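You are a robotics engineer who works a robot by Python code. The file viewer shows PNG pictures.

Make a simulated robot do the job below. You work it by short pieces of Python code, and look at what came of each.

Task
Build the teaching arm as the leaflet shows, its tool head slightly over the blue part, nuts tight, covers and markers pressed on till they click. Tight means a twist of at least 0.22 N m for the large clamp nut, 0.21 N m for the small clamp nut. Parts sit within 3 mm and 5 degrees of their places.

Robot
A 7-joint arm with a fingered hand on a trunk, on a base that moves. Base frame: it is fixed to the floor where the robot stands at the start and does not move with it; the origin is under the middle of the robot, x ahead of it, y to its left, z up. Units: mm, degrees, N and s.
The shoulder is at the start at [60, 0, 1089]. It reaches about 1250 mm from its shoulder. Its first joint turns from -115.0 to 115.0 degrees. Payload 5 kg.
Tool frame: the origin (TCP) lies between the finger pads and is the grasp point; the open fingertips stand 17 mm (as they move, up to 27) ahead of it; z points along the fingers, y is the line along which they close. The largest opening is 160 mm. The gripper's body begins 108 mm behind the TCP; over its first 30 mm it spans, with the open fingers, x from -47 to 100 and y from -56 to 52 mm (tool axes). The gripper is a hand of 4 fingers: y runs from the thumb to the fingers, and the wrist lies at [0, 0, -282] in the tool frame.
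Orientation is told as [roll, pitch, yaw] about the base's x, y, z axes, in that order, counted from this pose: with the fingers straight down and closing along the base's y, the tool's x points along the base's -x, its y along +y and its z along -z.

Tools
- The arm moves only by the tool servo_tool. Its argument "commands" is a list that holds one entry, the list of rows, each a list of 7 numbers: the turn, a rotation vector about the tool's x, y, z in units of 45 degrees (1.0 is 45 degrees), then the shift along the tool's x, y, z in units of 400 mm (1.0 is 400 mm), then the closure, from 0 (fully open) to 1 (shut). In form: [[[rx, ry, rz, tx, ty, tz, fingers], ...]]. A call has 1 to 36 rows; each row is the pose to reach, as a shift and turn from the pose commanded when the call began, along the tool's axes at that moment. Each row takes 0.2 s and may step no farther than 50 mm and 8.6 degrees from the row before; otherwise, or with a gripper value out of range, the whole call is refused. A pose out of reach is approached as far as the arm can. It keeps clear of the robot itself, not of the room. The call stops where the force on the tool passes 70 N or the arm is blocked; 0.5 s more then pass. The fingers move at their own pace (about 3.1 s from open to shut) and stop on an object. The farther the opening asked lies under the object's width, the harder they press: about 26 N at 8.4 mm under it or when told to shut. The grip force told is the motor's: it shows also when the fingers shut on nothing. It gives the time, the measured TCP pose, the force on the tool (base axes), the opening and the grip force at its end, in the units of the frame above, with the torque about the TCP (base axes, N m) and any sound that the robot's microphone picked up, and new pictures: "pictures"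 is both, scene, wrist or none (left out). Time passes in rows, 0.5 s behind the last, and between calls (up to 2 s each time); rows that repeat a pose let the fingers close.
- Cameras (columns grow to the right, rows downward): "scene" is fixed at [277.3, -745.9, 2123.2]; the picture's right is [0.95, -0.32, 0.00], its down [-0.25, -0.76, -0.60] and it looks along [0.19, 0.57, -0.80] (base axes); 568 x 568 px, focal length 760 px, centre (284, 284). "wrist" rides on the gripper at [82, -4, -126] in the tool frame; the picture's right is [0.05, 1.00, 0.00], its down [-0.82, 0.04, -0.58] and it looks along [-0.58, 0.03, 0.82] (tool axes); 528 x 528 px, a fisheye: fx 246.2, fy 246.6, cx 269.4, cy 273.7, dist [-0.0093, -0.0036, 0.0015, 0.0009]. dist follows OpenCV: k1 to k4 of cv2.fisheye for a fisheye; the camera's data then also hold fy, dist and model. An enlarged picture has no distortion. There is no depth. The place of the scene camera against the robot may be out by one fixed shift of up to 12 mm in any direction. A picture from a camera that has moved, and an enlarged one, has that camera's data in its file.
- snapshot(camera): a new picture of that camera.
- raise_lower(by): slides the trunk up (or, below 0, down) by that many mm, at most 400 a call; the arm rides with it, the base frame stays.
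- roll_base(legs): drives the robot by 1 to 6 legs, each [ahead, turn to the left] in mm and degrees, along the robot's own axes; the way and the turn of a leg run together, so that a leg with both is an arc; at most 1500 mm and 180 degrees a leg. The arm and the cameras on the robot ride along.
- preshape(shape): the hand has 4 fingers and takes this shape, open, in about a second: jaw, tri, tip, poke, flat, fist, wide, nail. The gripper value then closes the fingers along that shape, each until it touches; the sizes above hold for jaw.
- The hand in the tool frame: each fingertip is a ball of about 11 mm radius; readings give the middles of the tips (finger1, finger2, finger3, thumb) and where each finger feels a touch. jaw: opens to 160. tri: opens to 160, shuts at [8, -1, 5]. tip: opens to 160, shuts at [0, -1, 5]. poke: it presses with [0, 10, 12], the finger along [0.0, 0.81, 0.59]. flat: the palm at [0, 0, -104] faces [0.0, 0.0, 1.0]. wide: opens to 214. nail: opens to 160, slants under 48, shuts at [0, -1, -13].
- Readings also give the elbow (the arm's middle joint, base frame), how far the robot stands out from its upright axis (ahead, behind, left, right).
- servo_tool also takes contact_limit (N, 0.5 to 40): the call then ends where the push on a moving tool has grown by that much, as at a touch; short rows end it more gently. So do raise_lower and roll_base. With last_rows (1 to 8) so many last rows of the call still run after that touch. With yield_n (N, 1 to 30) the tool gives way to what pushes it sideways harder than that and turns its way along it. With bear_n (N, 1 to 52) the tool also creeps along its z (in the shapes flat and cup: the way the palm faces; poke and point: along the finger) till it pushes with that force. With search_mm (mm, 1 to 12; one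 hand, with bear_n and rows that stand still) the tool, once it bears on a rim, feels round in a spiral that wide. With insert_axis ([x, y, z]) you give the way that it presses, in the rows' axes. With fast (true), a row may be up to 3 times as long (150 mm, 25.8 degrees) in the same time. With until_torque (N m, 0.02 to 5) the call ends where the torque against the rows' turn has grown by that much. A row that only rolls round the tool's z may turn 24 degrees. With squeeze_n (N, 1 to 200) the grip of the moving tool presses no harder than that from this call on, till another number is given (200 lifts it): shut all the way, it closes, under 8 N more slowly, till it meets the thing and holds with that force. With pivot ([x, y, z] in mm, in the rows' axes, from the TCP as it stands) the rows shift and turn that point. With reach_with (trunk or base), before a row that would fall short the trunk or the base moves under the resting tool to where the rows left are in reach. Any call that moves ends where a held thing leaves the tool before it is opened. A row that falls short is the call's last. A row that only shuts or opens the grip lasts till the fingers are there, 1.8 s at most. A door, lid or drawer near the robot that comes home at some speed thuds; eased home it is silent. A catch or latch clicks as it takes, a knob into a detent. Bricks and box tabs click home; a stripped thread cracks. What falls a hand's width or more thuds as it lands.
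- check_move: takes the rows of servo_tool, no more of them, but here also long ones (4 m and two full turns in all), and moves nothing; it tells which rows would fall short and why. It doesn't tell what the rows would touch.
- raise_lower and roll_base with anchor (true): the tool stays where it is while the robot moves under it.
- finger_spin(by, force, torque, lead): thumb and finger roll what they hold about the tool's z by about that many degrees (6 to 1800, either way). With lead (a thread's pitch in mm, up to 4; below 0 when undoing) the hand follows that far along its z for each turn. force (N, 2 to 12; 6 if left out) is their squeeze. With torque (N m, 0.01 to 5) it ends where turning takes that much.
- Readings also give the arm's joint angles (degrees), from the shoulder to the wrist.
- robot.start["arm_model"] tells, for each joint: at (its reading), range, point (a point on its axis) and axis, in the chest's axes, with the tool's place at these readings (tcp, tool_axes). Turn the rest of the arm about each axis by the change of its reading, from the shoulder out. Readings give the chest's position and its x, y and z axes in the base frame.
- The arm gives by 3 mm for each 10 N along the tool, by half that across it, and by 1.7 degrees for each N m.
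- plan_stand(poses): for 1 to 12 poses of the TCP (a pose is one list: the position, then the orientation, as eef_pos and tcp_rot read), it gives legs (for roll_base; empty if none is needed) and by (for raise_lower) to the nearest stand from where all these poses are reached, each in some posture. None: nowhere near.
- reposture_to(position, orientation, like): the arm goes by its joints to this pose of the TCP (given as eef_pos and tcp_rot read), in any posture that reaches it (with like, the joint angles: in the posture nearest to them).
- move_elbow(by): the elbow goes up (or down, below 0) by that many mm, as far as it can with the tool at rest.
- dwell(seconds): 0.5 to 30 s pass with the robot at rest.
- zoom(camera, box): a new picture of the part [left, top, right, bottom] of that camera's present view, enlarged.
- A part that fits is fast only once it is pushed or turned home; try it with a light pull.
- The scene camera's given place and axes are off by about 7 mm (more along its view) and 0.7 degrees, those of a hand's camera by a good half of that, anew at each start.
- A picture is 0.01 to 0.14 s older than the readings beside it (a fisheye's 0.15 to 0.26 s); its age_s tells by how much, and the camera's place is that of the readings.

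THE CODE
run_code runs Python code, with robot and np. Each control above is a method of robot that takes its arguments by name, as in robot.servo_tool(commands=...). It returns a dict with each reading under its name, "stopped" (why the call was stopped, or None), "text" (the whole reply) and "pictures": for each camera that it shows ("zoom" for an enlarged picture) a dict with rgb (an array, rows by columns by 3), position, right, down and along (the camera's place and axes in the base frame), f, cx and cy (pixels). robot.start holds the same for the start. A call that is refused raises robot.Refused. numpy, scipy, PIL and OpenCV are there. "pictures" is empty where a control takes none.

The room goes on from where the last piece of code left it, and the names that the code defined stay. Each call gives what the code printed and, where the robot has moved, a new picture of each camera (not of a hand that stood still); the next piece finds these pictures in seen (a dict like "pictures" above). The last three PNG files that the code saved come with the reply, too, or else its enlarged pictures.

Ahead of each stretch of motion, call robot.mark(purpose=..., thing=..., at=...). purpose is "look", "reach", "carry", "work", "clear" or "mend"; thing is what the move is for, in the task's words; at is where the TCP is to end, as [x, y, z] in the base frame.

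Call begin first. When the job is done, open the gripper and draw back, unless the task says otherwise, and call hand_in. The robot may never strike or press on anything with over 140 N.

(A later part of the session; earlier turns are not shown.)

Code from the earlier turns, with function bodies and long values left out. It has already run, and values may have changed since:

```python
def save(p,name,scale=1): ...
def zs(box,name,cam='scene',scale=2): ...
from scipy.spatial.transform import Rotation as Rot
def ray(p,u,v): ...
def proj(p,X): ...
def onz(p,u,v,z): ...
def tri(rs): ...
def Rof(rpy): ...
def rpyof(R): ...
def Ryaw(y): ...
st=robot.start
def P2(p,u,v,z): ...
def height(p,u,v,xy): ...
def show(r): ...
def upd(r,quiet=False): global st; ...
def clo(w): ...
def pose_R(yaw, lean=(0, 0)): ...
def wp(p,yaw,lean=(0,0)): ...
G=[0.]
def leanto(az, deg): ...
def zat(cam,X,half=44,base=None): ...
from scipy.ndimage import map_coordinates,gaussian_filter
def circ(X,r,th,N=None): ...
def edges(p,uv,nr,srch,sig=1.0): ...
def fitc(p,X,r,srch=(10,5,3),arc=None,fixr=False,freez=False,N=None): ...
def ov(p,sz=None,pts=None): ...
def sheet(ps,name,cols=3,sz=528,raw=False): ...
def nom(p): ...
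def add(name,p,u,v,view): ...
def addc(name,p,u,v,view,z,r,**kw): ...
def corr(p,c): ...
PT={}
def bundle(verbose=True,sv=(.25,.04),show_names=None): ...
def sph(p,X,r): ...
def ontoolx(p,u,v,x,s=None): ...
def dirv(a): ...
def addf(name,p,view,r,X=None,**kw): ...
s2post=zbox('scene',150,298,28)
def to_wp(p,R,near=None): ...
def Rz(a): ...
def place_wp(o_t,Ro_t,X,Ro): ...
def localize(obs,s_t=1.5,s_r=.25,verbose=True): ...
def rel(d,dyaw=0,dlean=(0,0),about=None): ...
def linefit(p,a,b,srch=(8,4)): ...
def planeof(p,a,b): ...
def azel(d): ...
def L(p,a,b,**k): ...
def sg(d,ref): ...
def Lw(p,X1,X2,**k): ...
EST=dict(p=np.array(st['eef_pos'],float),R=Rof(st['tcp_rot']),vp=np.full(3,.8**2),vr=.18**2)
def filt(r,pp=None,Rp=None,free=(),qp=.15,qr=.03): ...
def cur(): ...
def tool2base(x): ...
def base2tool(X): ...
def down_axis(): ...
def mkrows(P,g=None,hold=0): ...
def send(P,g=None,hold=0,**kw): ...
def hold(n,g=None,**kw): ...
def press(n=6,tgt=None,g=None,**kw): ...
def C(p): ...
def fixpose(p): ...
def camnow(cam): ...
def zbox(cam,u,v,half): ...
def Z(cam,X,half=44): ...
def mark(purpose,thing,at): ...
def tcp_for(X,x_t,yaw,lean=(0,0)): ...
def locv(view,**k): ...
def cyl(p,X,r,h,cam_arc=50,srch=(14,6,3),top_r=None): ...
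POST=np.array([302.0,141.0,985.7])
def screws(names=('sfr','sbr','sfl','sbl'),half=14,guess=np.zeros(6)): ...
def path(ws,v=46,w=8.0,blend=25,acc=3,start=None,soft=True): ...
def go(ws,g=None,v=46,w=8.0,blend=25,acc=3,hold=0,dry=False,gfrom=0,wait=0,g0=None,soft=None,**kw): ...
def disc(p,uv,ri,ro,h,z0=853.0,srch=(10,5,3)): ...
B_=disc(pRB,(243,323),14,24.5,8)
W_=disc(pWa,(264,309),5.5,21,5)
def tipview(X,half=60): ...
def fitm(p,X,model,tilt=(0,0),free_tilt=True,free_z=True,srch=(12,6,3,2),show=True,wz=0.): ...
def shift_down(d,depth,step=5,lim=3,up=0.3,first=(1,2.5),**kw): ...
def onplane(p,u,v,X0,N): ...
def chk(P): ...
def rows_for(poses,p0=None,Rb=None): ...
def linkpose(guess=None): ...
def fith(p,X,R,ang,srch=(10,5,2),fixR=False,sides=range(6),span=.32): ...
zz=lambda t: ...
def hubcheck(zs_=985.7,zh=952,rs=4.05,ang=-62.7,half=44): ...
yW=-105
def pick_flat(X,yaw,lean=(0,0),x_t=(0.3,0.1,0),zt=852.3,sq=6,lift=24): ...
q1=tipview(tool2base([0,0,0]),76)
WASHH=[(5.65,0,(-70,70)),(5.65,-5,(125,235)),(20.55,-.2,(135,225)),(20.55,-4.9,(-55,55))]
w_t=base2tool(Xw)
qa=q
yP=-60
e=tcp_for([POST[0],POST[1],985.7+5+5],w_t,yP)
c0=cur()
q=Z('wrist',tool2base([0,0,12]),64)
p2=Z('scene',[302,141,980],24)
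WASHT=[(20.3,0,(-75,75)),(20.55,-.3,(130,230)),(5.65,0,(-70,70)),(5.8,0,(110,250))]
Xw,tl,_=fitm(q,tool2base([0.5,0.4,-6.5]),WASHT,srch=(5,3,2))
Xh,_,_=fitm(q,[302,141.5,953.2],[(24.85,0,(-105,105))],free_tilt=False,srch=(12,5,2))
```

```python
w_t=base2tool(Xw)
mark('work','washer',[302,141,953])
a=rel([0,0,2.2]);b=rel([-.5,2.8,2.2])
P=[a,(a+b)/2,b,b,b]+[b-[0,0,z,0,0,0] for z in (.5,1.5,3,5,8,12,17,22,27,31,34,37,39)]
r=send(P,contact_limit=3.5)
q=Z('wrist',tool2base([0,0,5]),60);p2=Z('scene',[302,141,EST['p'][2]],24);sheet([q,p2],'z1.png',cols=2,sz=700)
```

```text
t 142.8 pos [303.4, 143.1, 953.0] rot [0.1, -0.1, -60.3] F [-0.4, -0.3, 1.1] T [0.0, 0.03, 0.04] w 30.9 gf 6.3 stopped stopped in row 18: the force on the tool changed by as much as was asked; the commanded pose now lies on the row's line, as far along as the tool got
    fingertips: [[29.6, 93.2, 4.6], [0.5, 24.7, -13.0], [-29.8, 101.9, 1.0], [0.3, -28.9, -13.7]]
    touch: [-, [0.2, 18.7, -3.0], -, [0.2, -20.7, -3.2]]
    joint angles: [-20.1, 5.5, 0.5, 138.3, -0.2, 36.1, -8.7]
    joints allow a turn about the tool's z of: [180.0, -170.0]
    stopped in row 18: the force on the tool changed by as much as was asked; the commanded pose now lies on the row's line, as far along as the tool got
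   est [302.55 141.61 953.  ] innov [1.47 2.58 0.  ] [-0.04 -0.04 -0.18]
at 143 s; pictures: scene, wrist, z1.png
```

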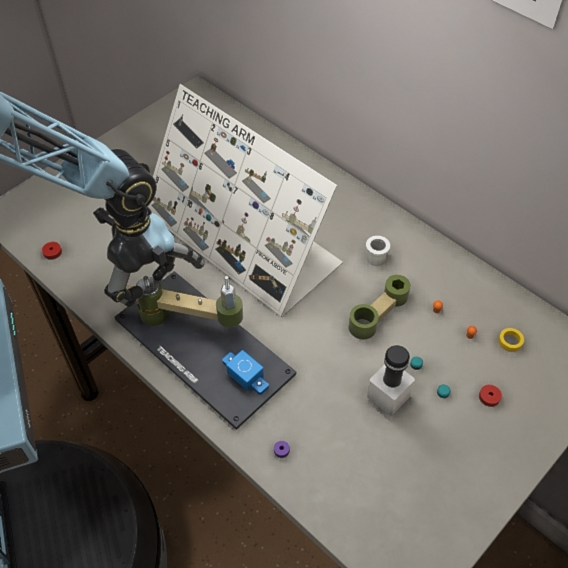

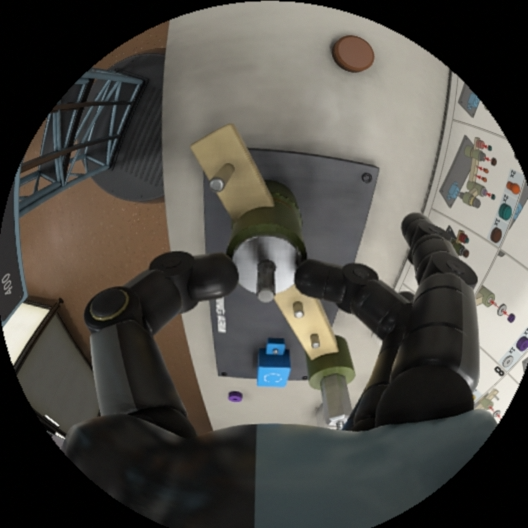

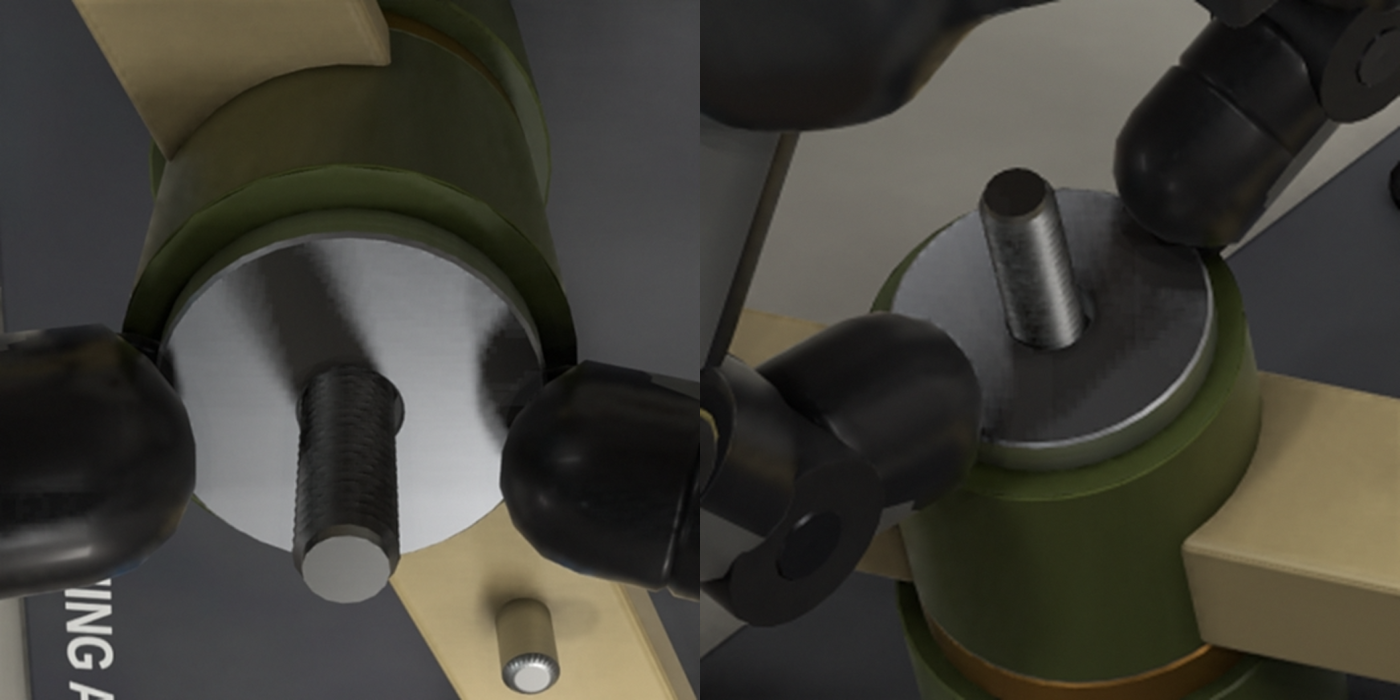

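```python
mark('clear','washer',[302,141,1020])
r=go([rel([0,0,68])],g=clo(44),wait=2,soft=False,v=30)
NUT=np.array([364.3,550.2,864.7]);yN=-15
mark('reach','large clamp nut',[NUT[0],NUT[1],870])
upd(robot.preshape(shape='tip'),quiet=True);G[0]=0
e=tcp_for([NUT[0],NUT[1],895],[0,0,0],yN)
r=go([wp([270,330,1030],-35),wp([330,520,1000],yN),e+[0,0,45,0,0,0],e],g=clo(52),blend=22)
upd(robot.dwell(seconds=.5),quiet=True)
q=tipview(tool2base([0,0,18]),70);Xn,_,_=fitm(q,NUT,[(5.75,0,(-75,75)),(18.7,-.2,(100,260))],free_tilt=False,free_z=False,srch=(20,8,3));pNq=q;save(ov(q),'z1.png')
```

```text
t 145.5 pos [302.4, 142.0, 1020.6] rot [0.2, -0.1, -60.3] F [-0.1, -0.5, 0.1] T [0.01, 0.0, 0.01] w 42.8 gf 0.1 stopped None
    fingertips: [[29.5, 124.6, -14.5], [0.6, 32.2, -12.4], [-30.3, 124.7, -15.0], [0.2, -34.5, -14.3]]
    joint angles: [-19.9, -1.3, 0.8, 134.8, -0.1, 46.4, -8.7]
    joints allow a turn about the tool's z of: [180.0, -160.0]
   est [ 302.5   141.73 1020.79] innov [-0.15  0.39 -0.4 ] [ 0.02 -0.12 -0.12]
t 150.2 pos [364.5, 551.3, 894.1] rot [-0.2, 0.1, -15.0] F [0.4, -0.1, 0.3] T [-0.03, 0.02, -0.03] w 52.4 gf 0.1 stopped None
    fingertips: [[30.4, 121.3, -11.2], [-0.6, 36.4, 6.6], [-30.3, 121.6, -12.1], [0.6, -39.1, 3.9]]
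    joint angles: [-41.2, 37.9, 14.4, 96.1, -12.0, 47.7, -13.9]
    joints allow a turn about the tool's z of: [240.0, -190.0]
   est [364.42 550.84 894.45] innov [ 0.2  1.1 -0.9] [-0.17  0.15  0.  ]
  fit [364.65 551.82 864.7 ] tilt [0. 0.] q 0.91 tool [ 0.01  1.05 29.75]
at 151 s; pictures: scene, wrist, z1.png
```

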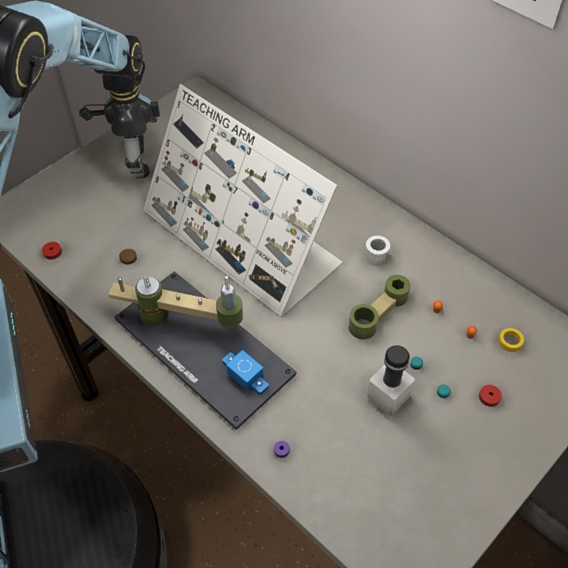

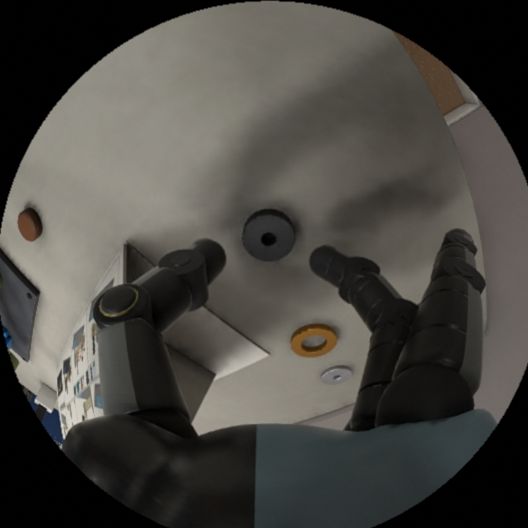

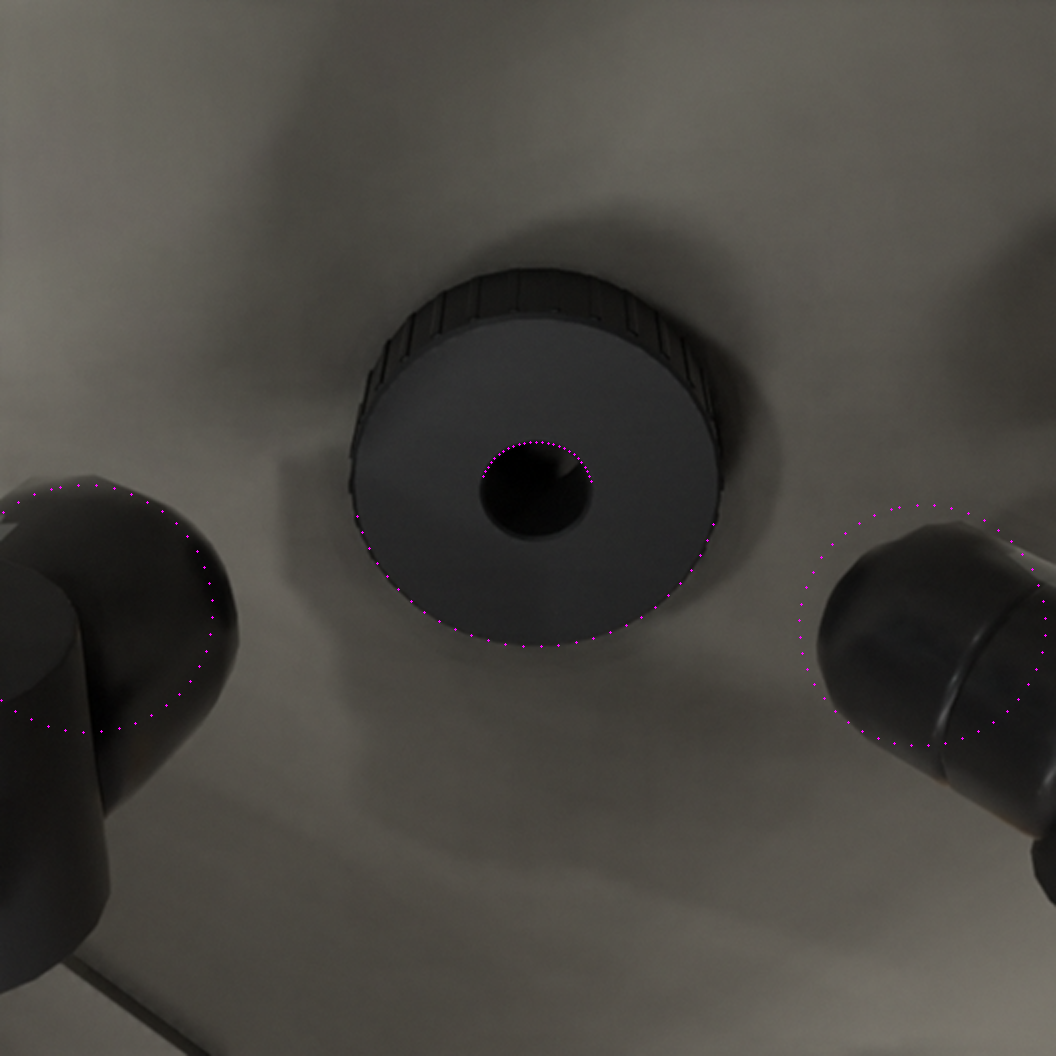

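```python
pRB2=Z('wrist',B_[0],30);pW1=Z('wrist',W_[0],20)
e=tcp_for([Xn[0],Xn[1],873],[-.4,0.1,0],yN)
r=go([e,e-[0,0,8,0,0,0]],v=4.5,acc=1,blend=0,contact_limit=2.5)
r=hold(2,1.0,squeeze_n=8)
q1=tipview(tool2base([0,0,6]),70)
mark('carry','large clamp nut',[302,141,1002])
r=go([rel([0,0,30])],v=10,acc=1)
q=tipview(tool2base([0,0,6]),70);sheet([q1,q],'z1.png',cols=2,sz=700)
```

```text
t 152.8 pos [364.0, 552.7, 868.1] rot [-0.2, 0.1, -15.0] F [0.5, 0.7, 1.5] T [0.05, -0.03, 0.01] w 52.7 gf 0.1 stopped stopped in row 7: the force on the tool changed by as much as was asked; the commanded pose now lies on the row's line, as far along as the tool got
    fingertips: [[30.2, 125.0, -14.6], [0.6, 37.3, 6.5], [-30.3, 121.6, -12.1], [0.6, -39.1, 3.9]]
    touch: [-, [0.1, 35.9, 18.8], -, -]
    joint angles: [-41.6, 39.9, 14.0, 96.4, -12.6, 45.4, -13.4]
    joints allow a turn about the tool's z of: [240.0, -190.0]
    stopped in row 7: the force on the tool changed by as much as was asked; the commanded pose now lies on the row's line, as far along as the tool got
   est [364.15 552.16 868.1 ] innov [-0.24  0.87  0.  ] [-0.17  0.15  0.  ]
t 154.8 pos [363.9, 552.3, 867.9] rot [-0.2, 0.1, -15.0] F [0.1, -0.1, -0.6] T [0.02, 0.01, 0.01] w 33.4 gf 7.9 stopped None
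    mean force: [0.07, 0.1, 0.4]
    fingertips: [[30.0, 105.7, -1.3], [-0.2, 26.0, 6.2], [-29.3, 108.6, -2.0], [-0.1, -28.1, 3.6]]
    touch: [-, [2.5, 18.5, 6.1], -, [-1.5, -18.6, 6.0]]
    joint angles: [-41.6, 39.9, 14.0, 96.4, -12.6, 45.4, -13.4]
    joints allow a turn about the tool's z of: [240.0, -190.0]
t 156.2 pos [363.9, 550.1, 897.8] rot [-0.1, 0.1, -15.0] F [-0.3, -0.1, -0.1] T [-0.03, -0.02, -0.01] w 33.4 gf 8.1 stopped None
    fingertips: [[29.9, 95.0, 3.4], [-0.2, 26.0, 6.2], [-29.7, 95.1, 4.9], [-0.1, -28.1, 3.6]]
    touch: [-, [2.3, 17.5, 5.9], -, [-1.8, -17.6, 5.3]]
    joint angles: [-41.2, 37.7, 14.5, 96.1, -12.0, 47.9, -13.9]
    joints allow a turn about the tool's z of: [240.0, -190.0]
   est [364.07 551.55 897.95] innov [-0.25 -2.06 -0.3 ] [-0.03  0.08  0.  ]
at 156 s; pictures: scene, wrist, z1.png
```

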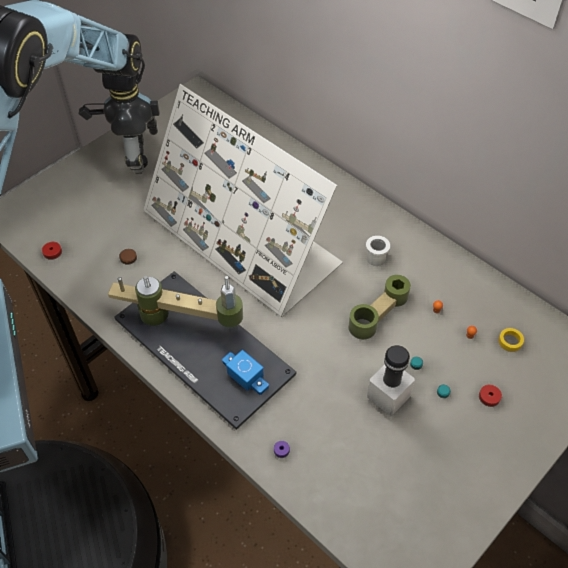

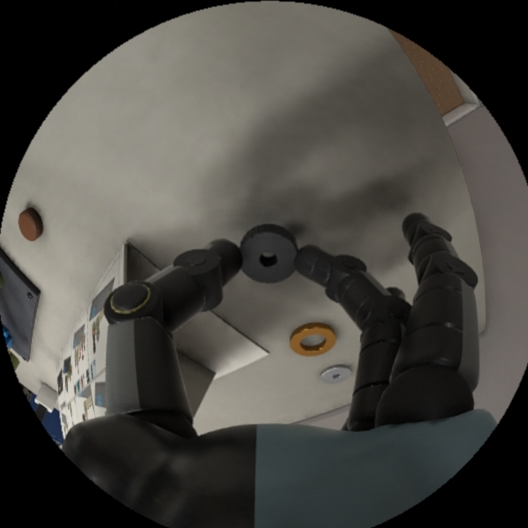

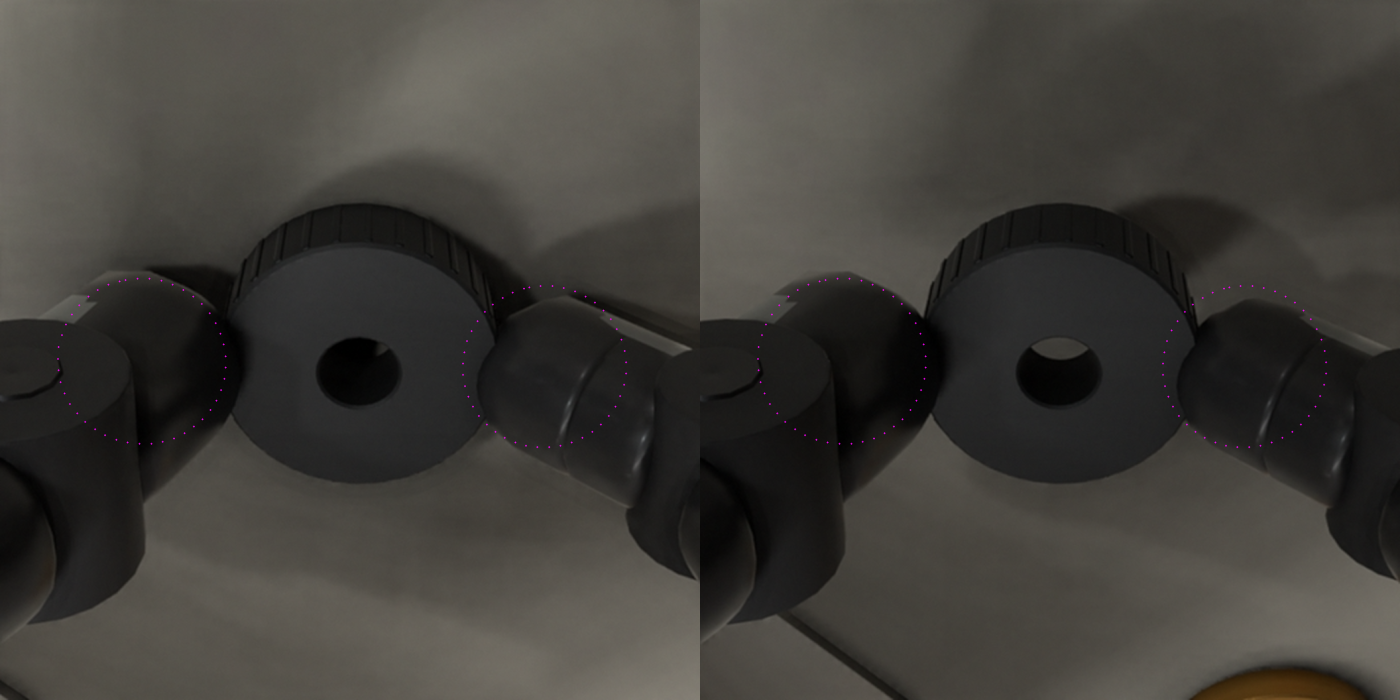

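```python
q=Z('wrist',tool2base([0,0,6]),44);X0=tool2base([0,0,3.4]);az=165
a=fitc(q,X0,18.5,arc=(az+125,az+235,az-60,az+60),srch=(14,6,3));b=fitc(q,a[0],5.75,arc=(az-80,az+80),srch=(5,3));c=fitc(q,a[0]-[0,0,12.2],18.7,arc=(az-55,az+55),srch=(8,3),fixr=True);print(a,b,c,base2tool(a[0]),base2tool(b[0]),base2tool(c[0]))
qa=q;n_t=base2tool(b[0])
yP=-50;e=tcp_for([POST[0],POST[1],985.7+6+12.4],n_t,yP);c0=cur()
r=go([c0+[0,0,90,0,0,0],wp([300,400,1045],-25),e+[0,10,45,0,0,0],e],blend=20)
upd(robot.dwell(seconds=.8),quiet=True)
q=Z('wrist',tool2base([0,0,25]),60);p2=Z('scene',[302,141,985],24)
sheet([qa,q,p2],'z1.png',sz=640)
```

```text
(array([364.8, 552.2, 894.5]), np.float64(18.597333564559953), np.float64(0.925)) (array([365. , 552.1, 894.5]), np.float64(5.874202232840872), np.float64(0.9818181818181818)) (array([364.3, 552.3, 882.3]), 18.7, np.float64(0.7894736842105263)) [-0.5  0.8  3.4] [-0.8  0.8  3.4] [ 0.   0.8 15.6]
t 159.7 pos [301.1, 138.6, 1008.2] rot [0.1, 0.3, -50.0] F [0.5, 0.0, 0.2] T [0.0, 0.04, 0.02] w 33.5 gf 7.7 stopped None
    fingertips: [[29.9, 95.0, 3.4], [-0.2, 26.0, 6.2], [-29.5, 94.7, 5.0], [-0.1, -28.1, 3.6]]
    touch: [-, [2.0, 18.3, 5.6], -, [-1.9, -17.7, 5.5]]
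    joint angles: [-17.3, -0.3, 2.8, 135.8, 0.4, 44.6, -20.0]
    joints allow a turn about the tool's z of: [190.0, -150.0]
   est [ 301.01  139.69 1007.92] innov [ 0.21 -2.48  0.7 ] [ 0.29  0.12 -0.  ]
at 161 s; pictures: scene, wrist, z1.png
```

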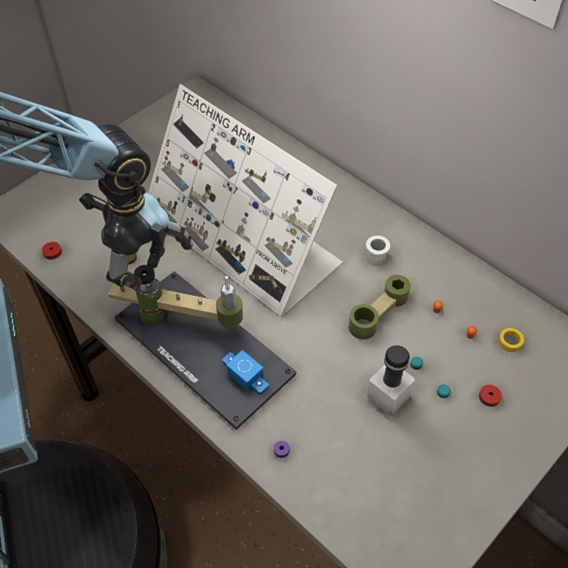

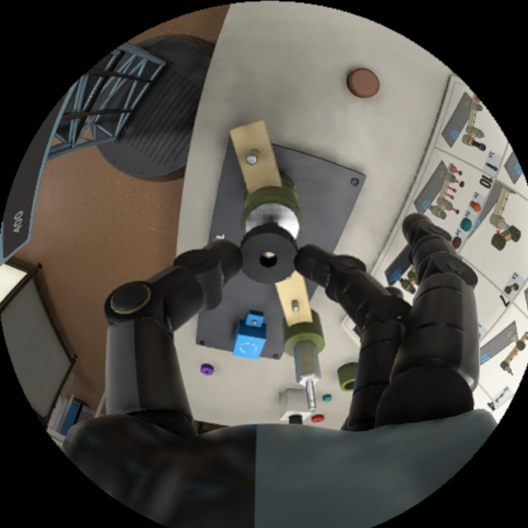

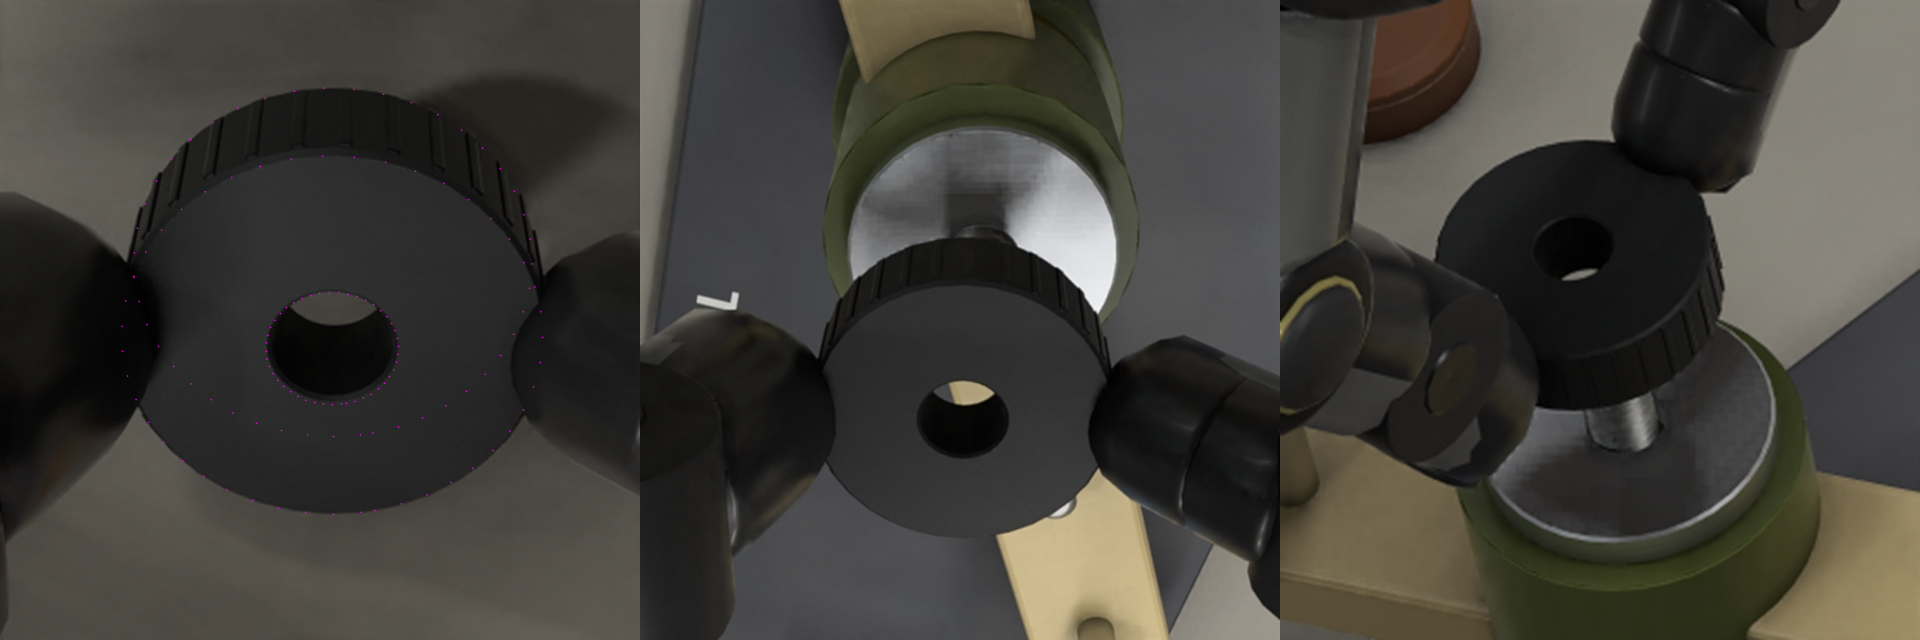

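```python
def toward(p,X): d=np.array(X)-p['position'];return np.array(p['position']),d/np.linalg.norm(d)
def combine(q,Xn_w,Xt_w,p2,Xn_s,Xt_true):
    sh=np.array(Xt_true)-Xt_w;o,d=toward(q,Xn_w);X,e=tri([(o+sh,d),toward(p2,Xn_s)])
    with np.printoptions(precision=2): print('  wrist only',Xn_w+sh,'both',X,e,'shift',sh)
    return X,Xn_w+sh
ST1=fitc(C(s2post),[302,141.4,985.7],4.0,srch=(4,2));print(ST1)
Xh_s,_,_=fitm(p2,[302,141.4,953.2],[(24.85,-.2,(-75,130))],free_tilt=False,free_z=False,srch=(8,4,2))
Xh_w,_,_=fitm(q,[302,141.4,953.2],[(24.85,-.2,(-105,105))],free_tilt=False,srch=(14,6,3,2))
NUTM=[(18.5,0,(-60,60)),(18.7,-.2,(125,235)),(5.8,0,(-75,75))]
Xn_w,_,_=fitm(q,tool2base(n_t),NUTM,free_tilt=False,free_z=False,srch=(6,3,2))
Xn_s,_,_=fitm(p2,Xn_w,[(18.7,-.2,(165,260)),(5.7,0,(0,357)),(18.7,-12.1,(-20,60))],free_tilt=False,free_z=False,srch=(16,8,3,2))
Xb,Xwo=combine(q,Xn_w,Xh_w,p2,Xn_s,Xh_s)
sheet([q,p2],'z1.png',cols=2,sz=800)
```

```text
(array([301.8, 141.7, 985.7]), np.float64(3.949476033126168), np.float64(1.0))
  fit [301.99 141.5  953.2 ] tilt [0. 0.] q 0.94 tool [ 0.67  1.88 54.72]
  fit [305.12 137.63 937.89] tilt [0. 0.] q 0.82 tool [-4.34  1.78 70.02]
  fit [ 302.07  139.6  1004.52] tilt [0. 0.] q 0.98 tool [-0.76  0.75  3.4 ]
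  fit [ 300.57  138.02 1004.52] tilt [0. 0.] q 0.67 tool [-1.   -1.41  3.4 ]
  wrist only [ 298.94  143.47 1019.82] both [ 302.36  137.12 1006.85] [2.0, 2.0] shift [-3.13  3.87 15.31]
at 161 s; pictures: z1.png
```

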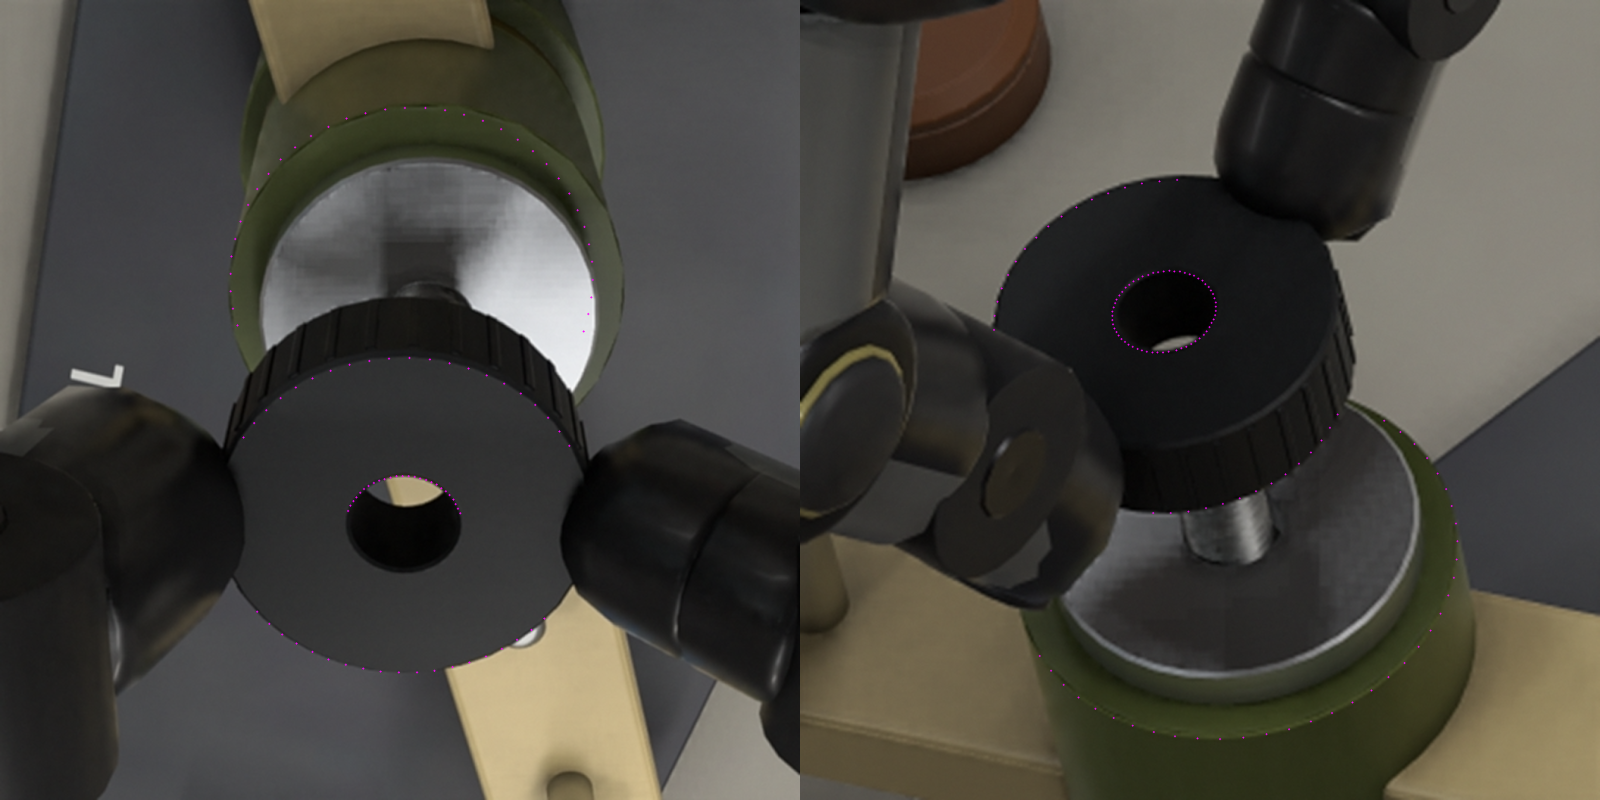

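```python
def coarse(p,X,model,rng=5,step=.35,tilt=(0,0)):
    X=np.array(X,float);az=np.arctan2(*(p['position']-X)[[1,0]]);M=[]
    for r,dz,arc in model:
        th=az+np.radians(np.concatenate([np.linspace(a,b,int(abs(b-a)/5)+2) for a,b in np.reshape(arc,(-1,2))]));M.append(np.c_[th,np.full(len(th),r),np.full(len(th),dz)])
    M=np.vstack(M);Q=Rot.from_rotvec([*tilt,0],degrees=True)
    f=lambda d:Q.apply(np.c_[M[:,1]*np.cos(M[:,0]+d),M[:,1]*np.sin(M[:,0]+d),M[:,2]])
    B=f(0);uv=proj(p,X+B);t=proj(p,X+f(.01))-uv;t/=np.linalg.norm(t,axis=1)[:,None];nr=np.stack([t[:,1],-t[:,0]],1)
    im=gaussian_filter(np.sqrt(p['rgb'].astype(float)+4),(1.6,1.6,0));gy,gx=np.gradient(im,axis=(0,1))
    g=np.arange(-rng,rng+.01,step);D=np.array([[a,b,0] for a in g for b in g])
    U=proj(p,(X+D[:,None,:]+B[None]).reshape(-1,3));n=im.shape[0];ins=((U>0)&(U<n-1)).all(1);U=np.clip(np.round(U-.5).astype(int),0,n-1)
    N=np.tile(nr,(len(D),1));s=np.linalg.norm(gx[U[:,1],U[:,0]]*N[:,:1]+gy[U[:,1],U[:,0]]*N[:,1:],axis=1)*ins
    s=np.sqrt(np.minimum(s,.35)).reshape(len(D),-1).mean(1);return X+D[s.argmax()]
def F(p,X,model,rng=5,tilt=(0,0),free_tilt=False,free_z=False,srch=(4,3,2),**k):
    return fitm(p,coarse(p,X,model,rng,tilt=tilt),model,tilt=tilt,free_tilt=free_tilt,free_z=free_z,srch=srch,**k)
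q['_ov']=[];Xn_w,_,_=F(q,tool2base(n_t),NUTM,2)
Xh_w,_,_=F(q,[302,141.4,953.2],[(24.85,-.2,(-105,105))],free_z=True)
Xb,Xwo=combine(q,Xn_w,Xh_w,p2,Xn_s,Xh_s)
save(ov(q),'z1.png')
```

```text
fit [ 302.06  139.6  1004.52] tilt [0. 0.] q 0.97 tool [-0.75  0.75  3.4 ]
  fit [302.67 142.69 954.25] tilt [0. 0.] q 0.94 tool [ 1.13  3.17 53.67]
  wrist only [ 301.38  138.41 1003.46] both [ 300.86  138.6  1003.98] [0.3, 0.3] shift [-0.69 -1.19 -1.05]
at 161 s; pictures: z1.png
```

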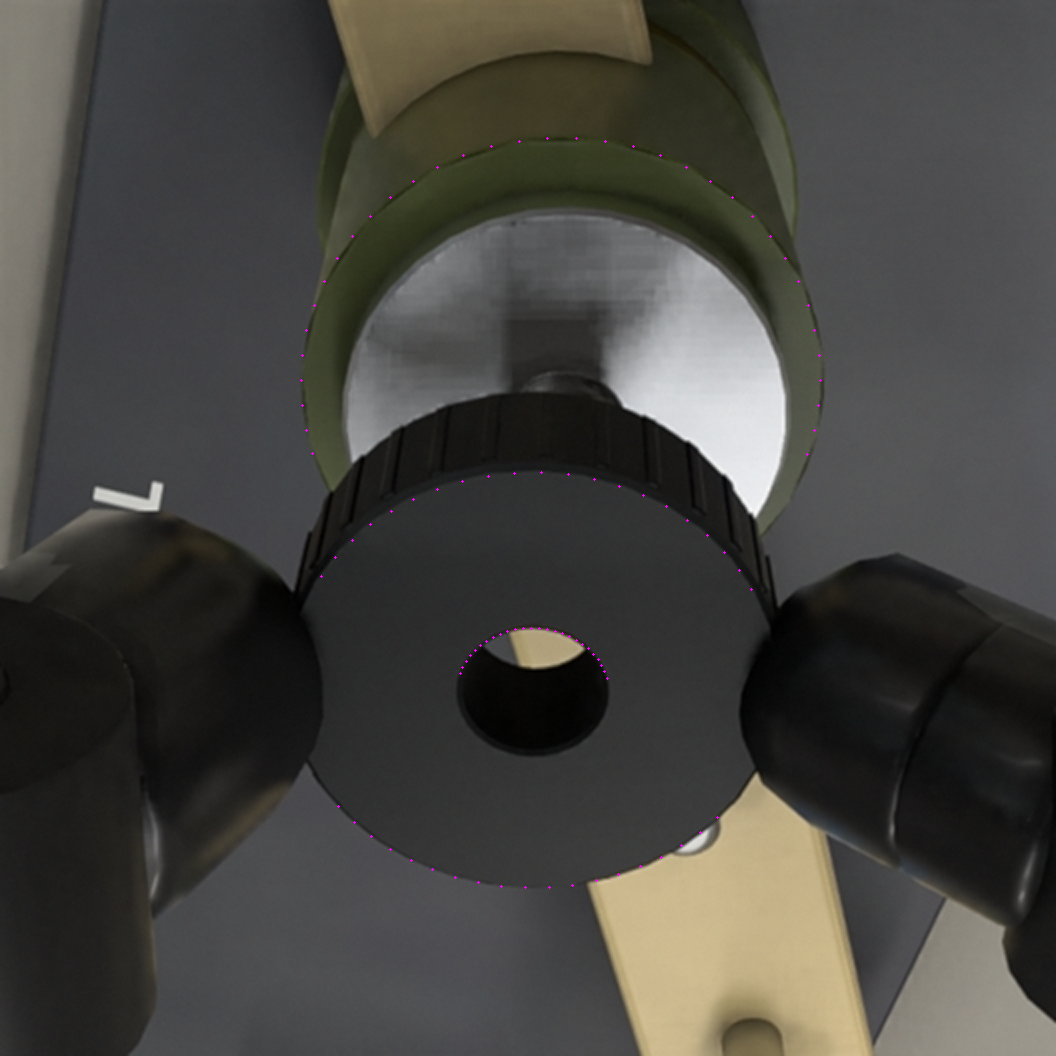

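```python
STUD=np.array([301.9,141.6,985.7])
mark('work','large clamp nut',[302,141,975])
b=rel([.9,3.05,-2]);c0=cur()
P=[(c0+b)/2,b,b-[0,0,.3,0,0,0],b-[0,0,.8,0,0,0]]+[b-[0,0,z,0,0,0] for z in (1.5,2.5,4,5.5,7,9,11,13,15,18,21,24,27,30,33)]
r=send(P,contact_limit=2.5)
def nutview(zc=None):
    q=Z('wrist',tool2base([0,0,15]),56);p2=Z('scene',[STUD[0],STUD[1],EST['p'][2]-12],20);return q,p2
q,p2=nutview();sheet([q,p2],'z1.png',cols=2,sz=700)
```

```text
t 164.6 pos [302.1, 143.2, 982.7] rot [0.0, 0.2, -50.0] F [-0.5, -1.3, -1.1] T [-0.04, 0.02, 0.01] w 33.1 gf 8.0 stopped stopped in row 18: the force on the tool changed by as much as was asked; the commanded pose now lies on the row's line, as far along as the tool got
    fingertips: [[29.9, 95.0, 3.4], [-0.2, 26.0, 6.2], [-29.5, 94.7, 5.0], [0.2, -29.0, 4.3]]
    touch: [-, [1.1, 18.2, 6.6], -, [-1.8, -18.8, 5.1]]
    joint angles: [-17.5, 2.4, 3.2, 136.9, 0.2, 40.7, -19.3]
    joints allow a turn about the tool's z of: [190.0, -150.0]
    stopped in row 18: the force on the tool changed by as much as was asked; the commanded pose now lies on the row's line, as far along as the tool got
   est [301.98 142.91 982.7 ] innov [ 0.19  0.46 -0.01] [0.06 0.09 0.  ]
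at 165 s; pictures: scene, wrist, z1.png
```

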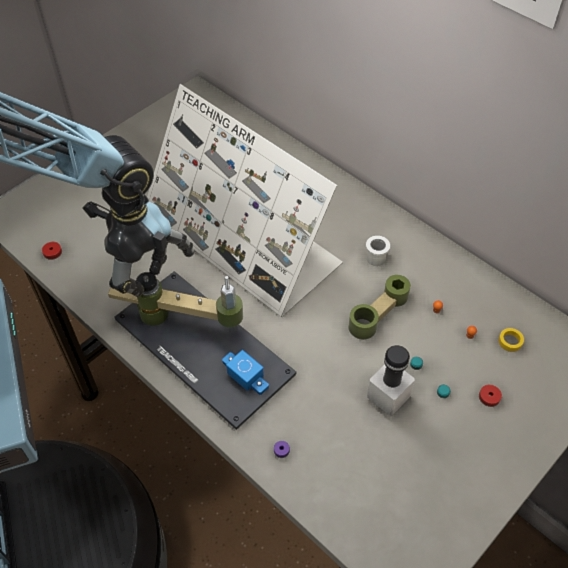

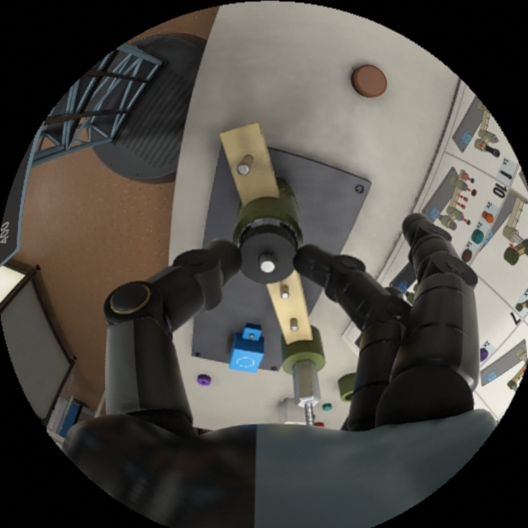

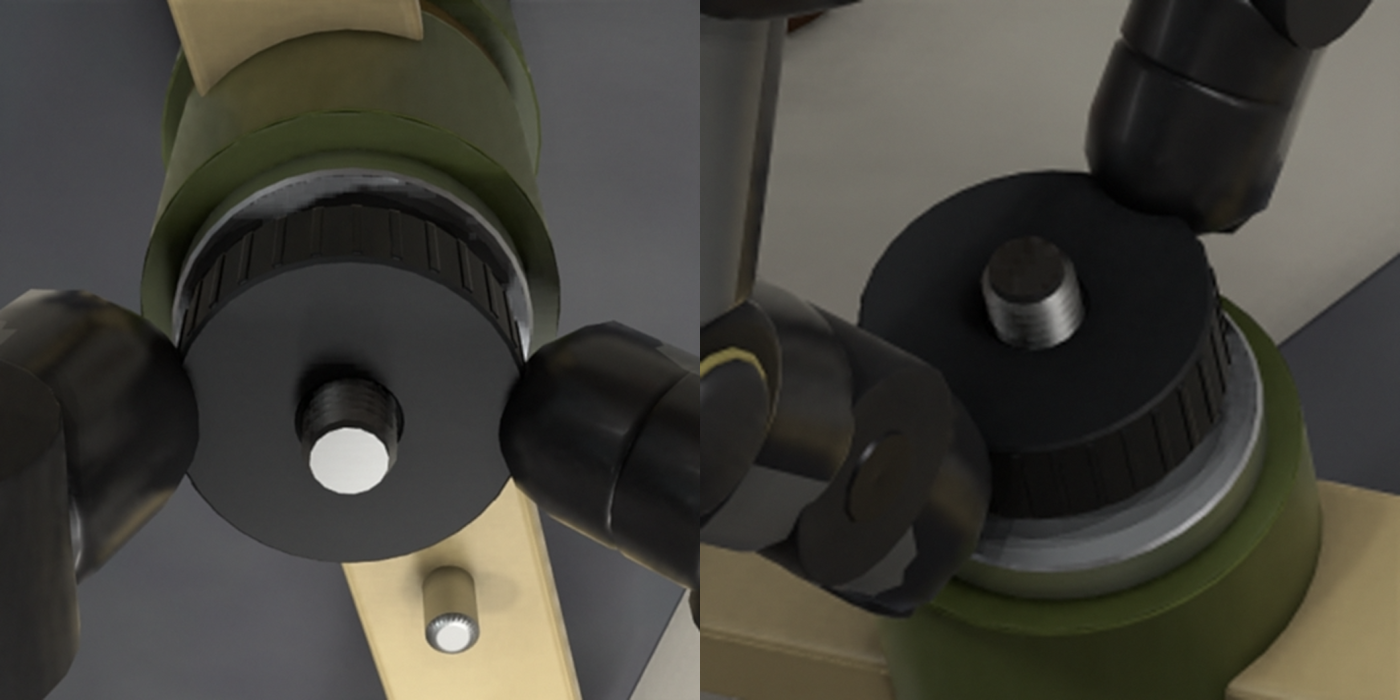

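```python
import inspect
q,p2=nutview()
print(cur(),G)
```

```text
[302.  142.9 982.7 -50.    0.1   0.1] [1.0]
at 165 s; pictures: 386_zoom.png, 387_zoom.png
```

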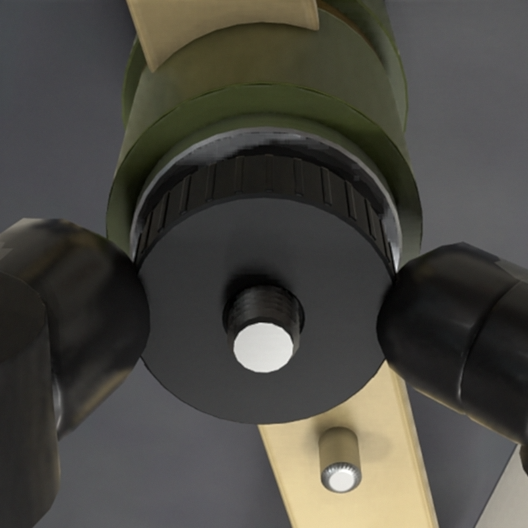

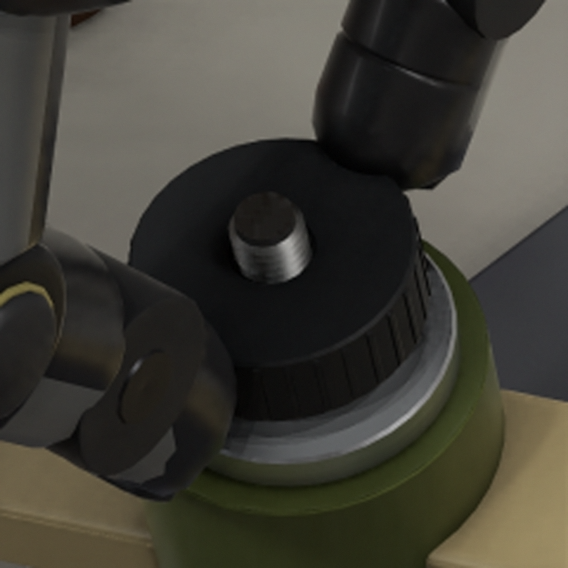

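```python
mark('work','large clamp nut',[302,142.9,978])
r=robot.finger_spin(by=720,lead=1.5,torque=0.28,force=6)
print(r['text']);upd(r,True);filt(r)
q,p2=nutview()
```

```text
t: 215.1
eef_pos: [302.1, 143.5, 980.4]
tcp_rot: [0.2, 0.1, -50.7]
ft_force: [0.3, 0.6, -0.7]
mean force: [0.09, -0.07, 0.26]
ft_torque: [0.0, -0.02, 0.01]
grip_width: 43.5
grasp_force: 0.0
shape: tip
fingertips: [[30.1, 125.2, -14.9], [0.0, 32.0, 6.9], [-30.1, 125.1, -14.8], [-0.3, -34.0, 3.9]]
joint angles: [-12.0, 2.5, 8.9, 137.2, -0.4, 40.1, -17.7]
elbow: [-9.2, 18.7, 1583.3]
trunk travel left (down, up): [-444.0, 546.0]
robot x, y, heading: [-125.6, 0.2, 0.0]
stands out: [565.0, 310.0, 350.0, 350.0]
chest position: [-127.4, -0.6, 1089.3]
chest axes: [[1.0, 0.0053, 0.0], [-0.0053, 1.0, -0.0001], [0.0, 0.0001, 1.0]]
fingers rolled: 720.0
strokes: 6
at 215 s; pictures: scene, wrist, 389_zoom.png, 390_zoom.png
```

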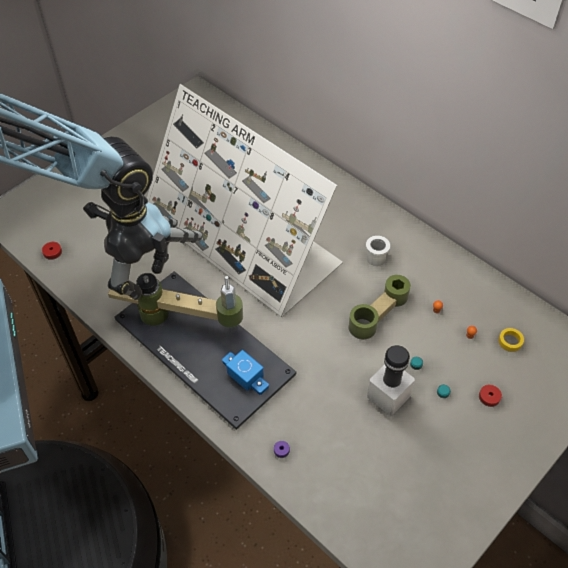

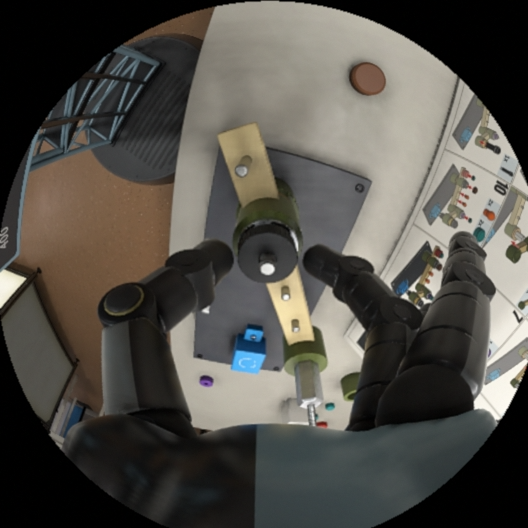

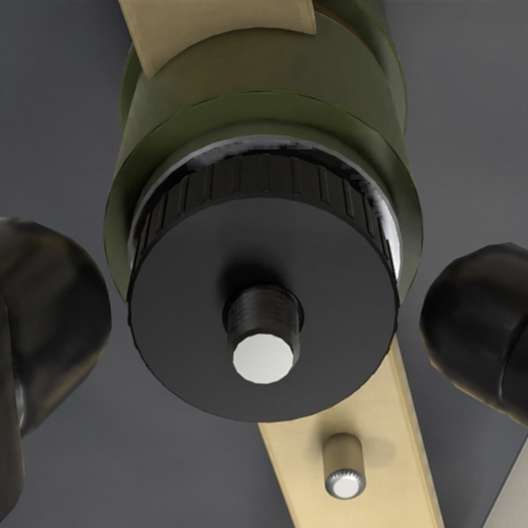

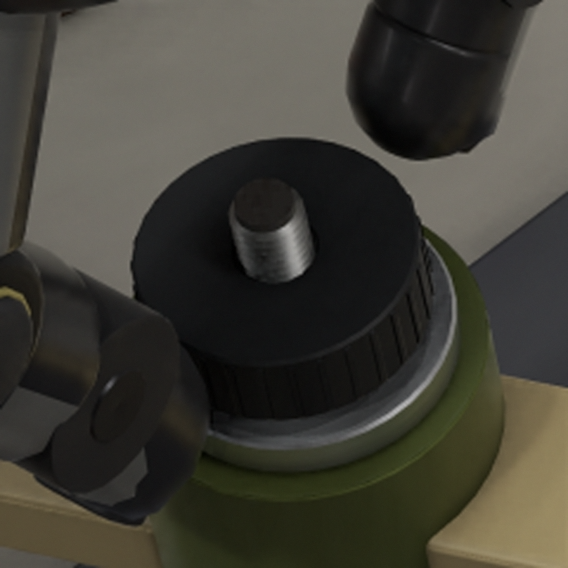

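```python
mark('work','large clamp nut',[302,142.9,975.5])
r=robot.finger_spin(by=1800,lead=1.5,torque=0.29,force=6)
print(r['text']);upd(r,True);filt(r)
q,p2=nutview()
```

```text
t: 288.3
eef_pos: [302.2, 136.5, 987.2]
tcp_rot: [0.7, 0.4, 152.7]
ft_force: [0.3, 0.5, -0.1]
mean force: [-0.03, -0.27, 0.12]
ft_torque: [0.01, -0.03, -0.03]
grip_width: 42.1
grasp_force: 0.0
shape: tip
fingertips: [[30.1, 125.2, -14.9], [0.0, 30.7, 6.4], [-30.1, 125.1, -14.8], [-0.3, -34.0, 3.9]]
joint angles: [-15.5, 2.0, 5.1, 136.7, -1.4, 41.6, 139.2]
elbow: [-11.1, 19.2, 1582.3]
trunk travel left (down, up): [-444.0, 546.0]
robot x, y, heading: [-125.6, 0.2, 0.0]
stands out: [533.0, 310.0, 350.0, 350.0]
chest position: [-127.4, -0.6, 1089.3]
chest axes: [[1.0, 0.0053, 0.0], [-0.0053, 1.0, -0.0001], [0.0, 0.0001, 1.0]]
fingers rolled: 1077.0
strokes: 8
at 288 s; pictures: scene, wrist, 393_zoom.png, 394_zoom.png
```

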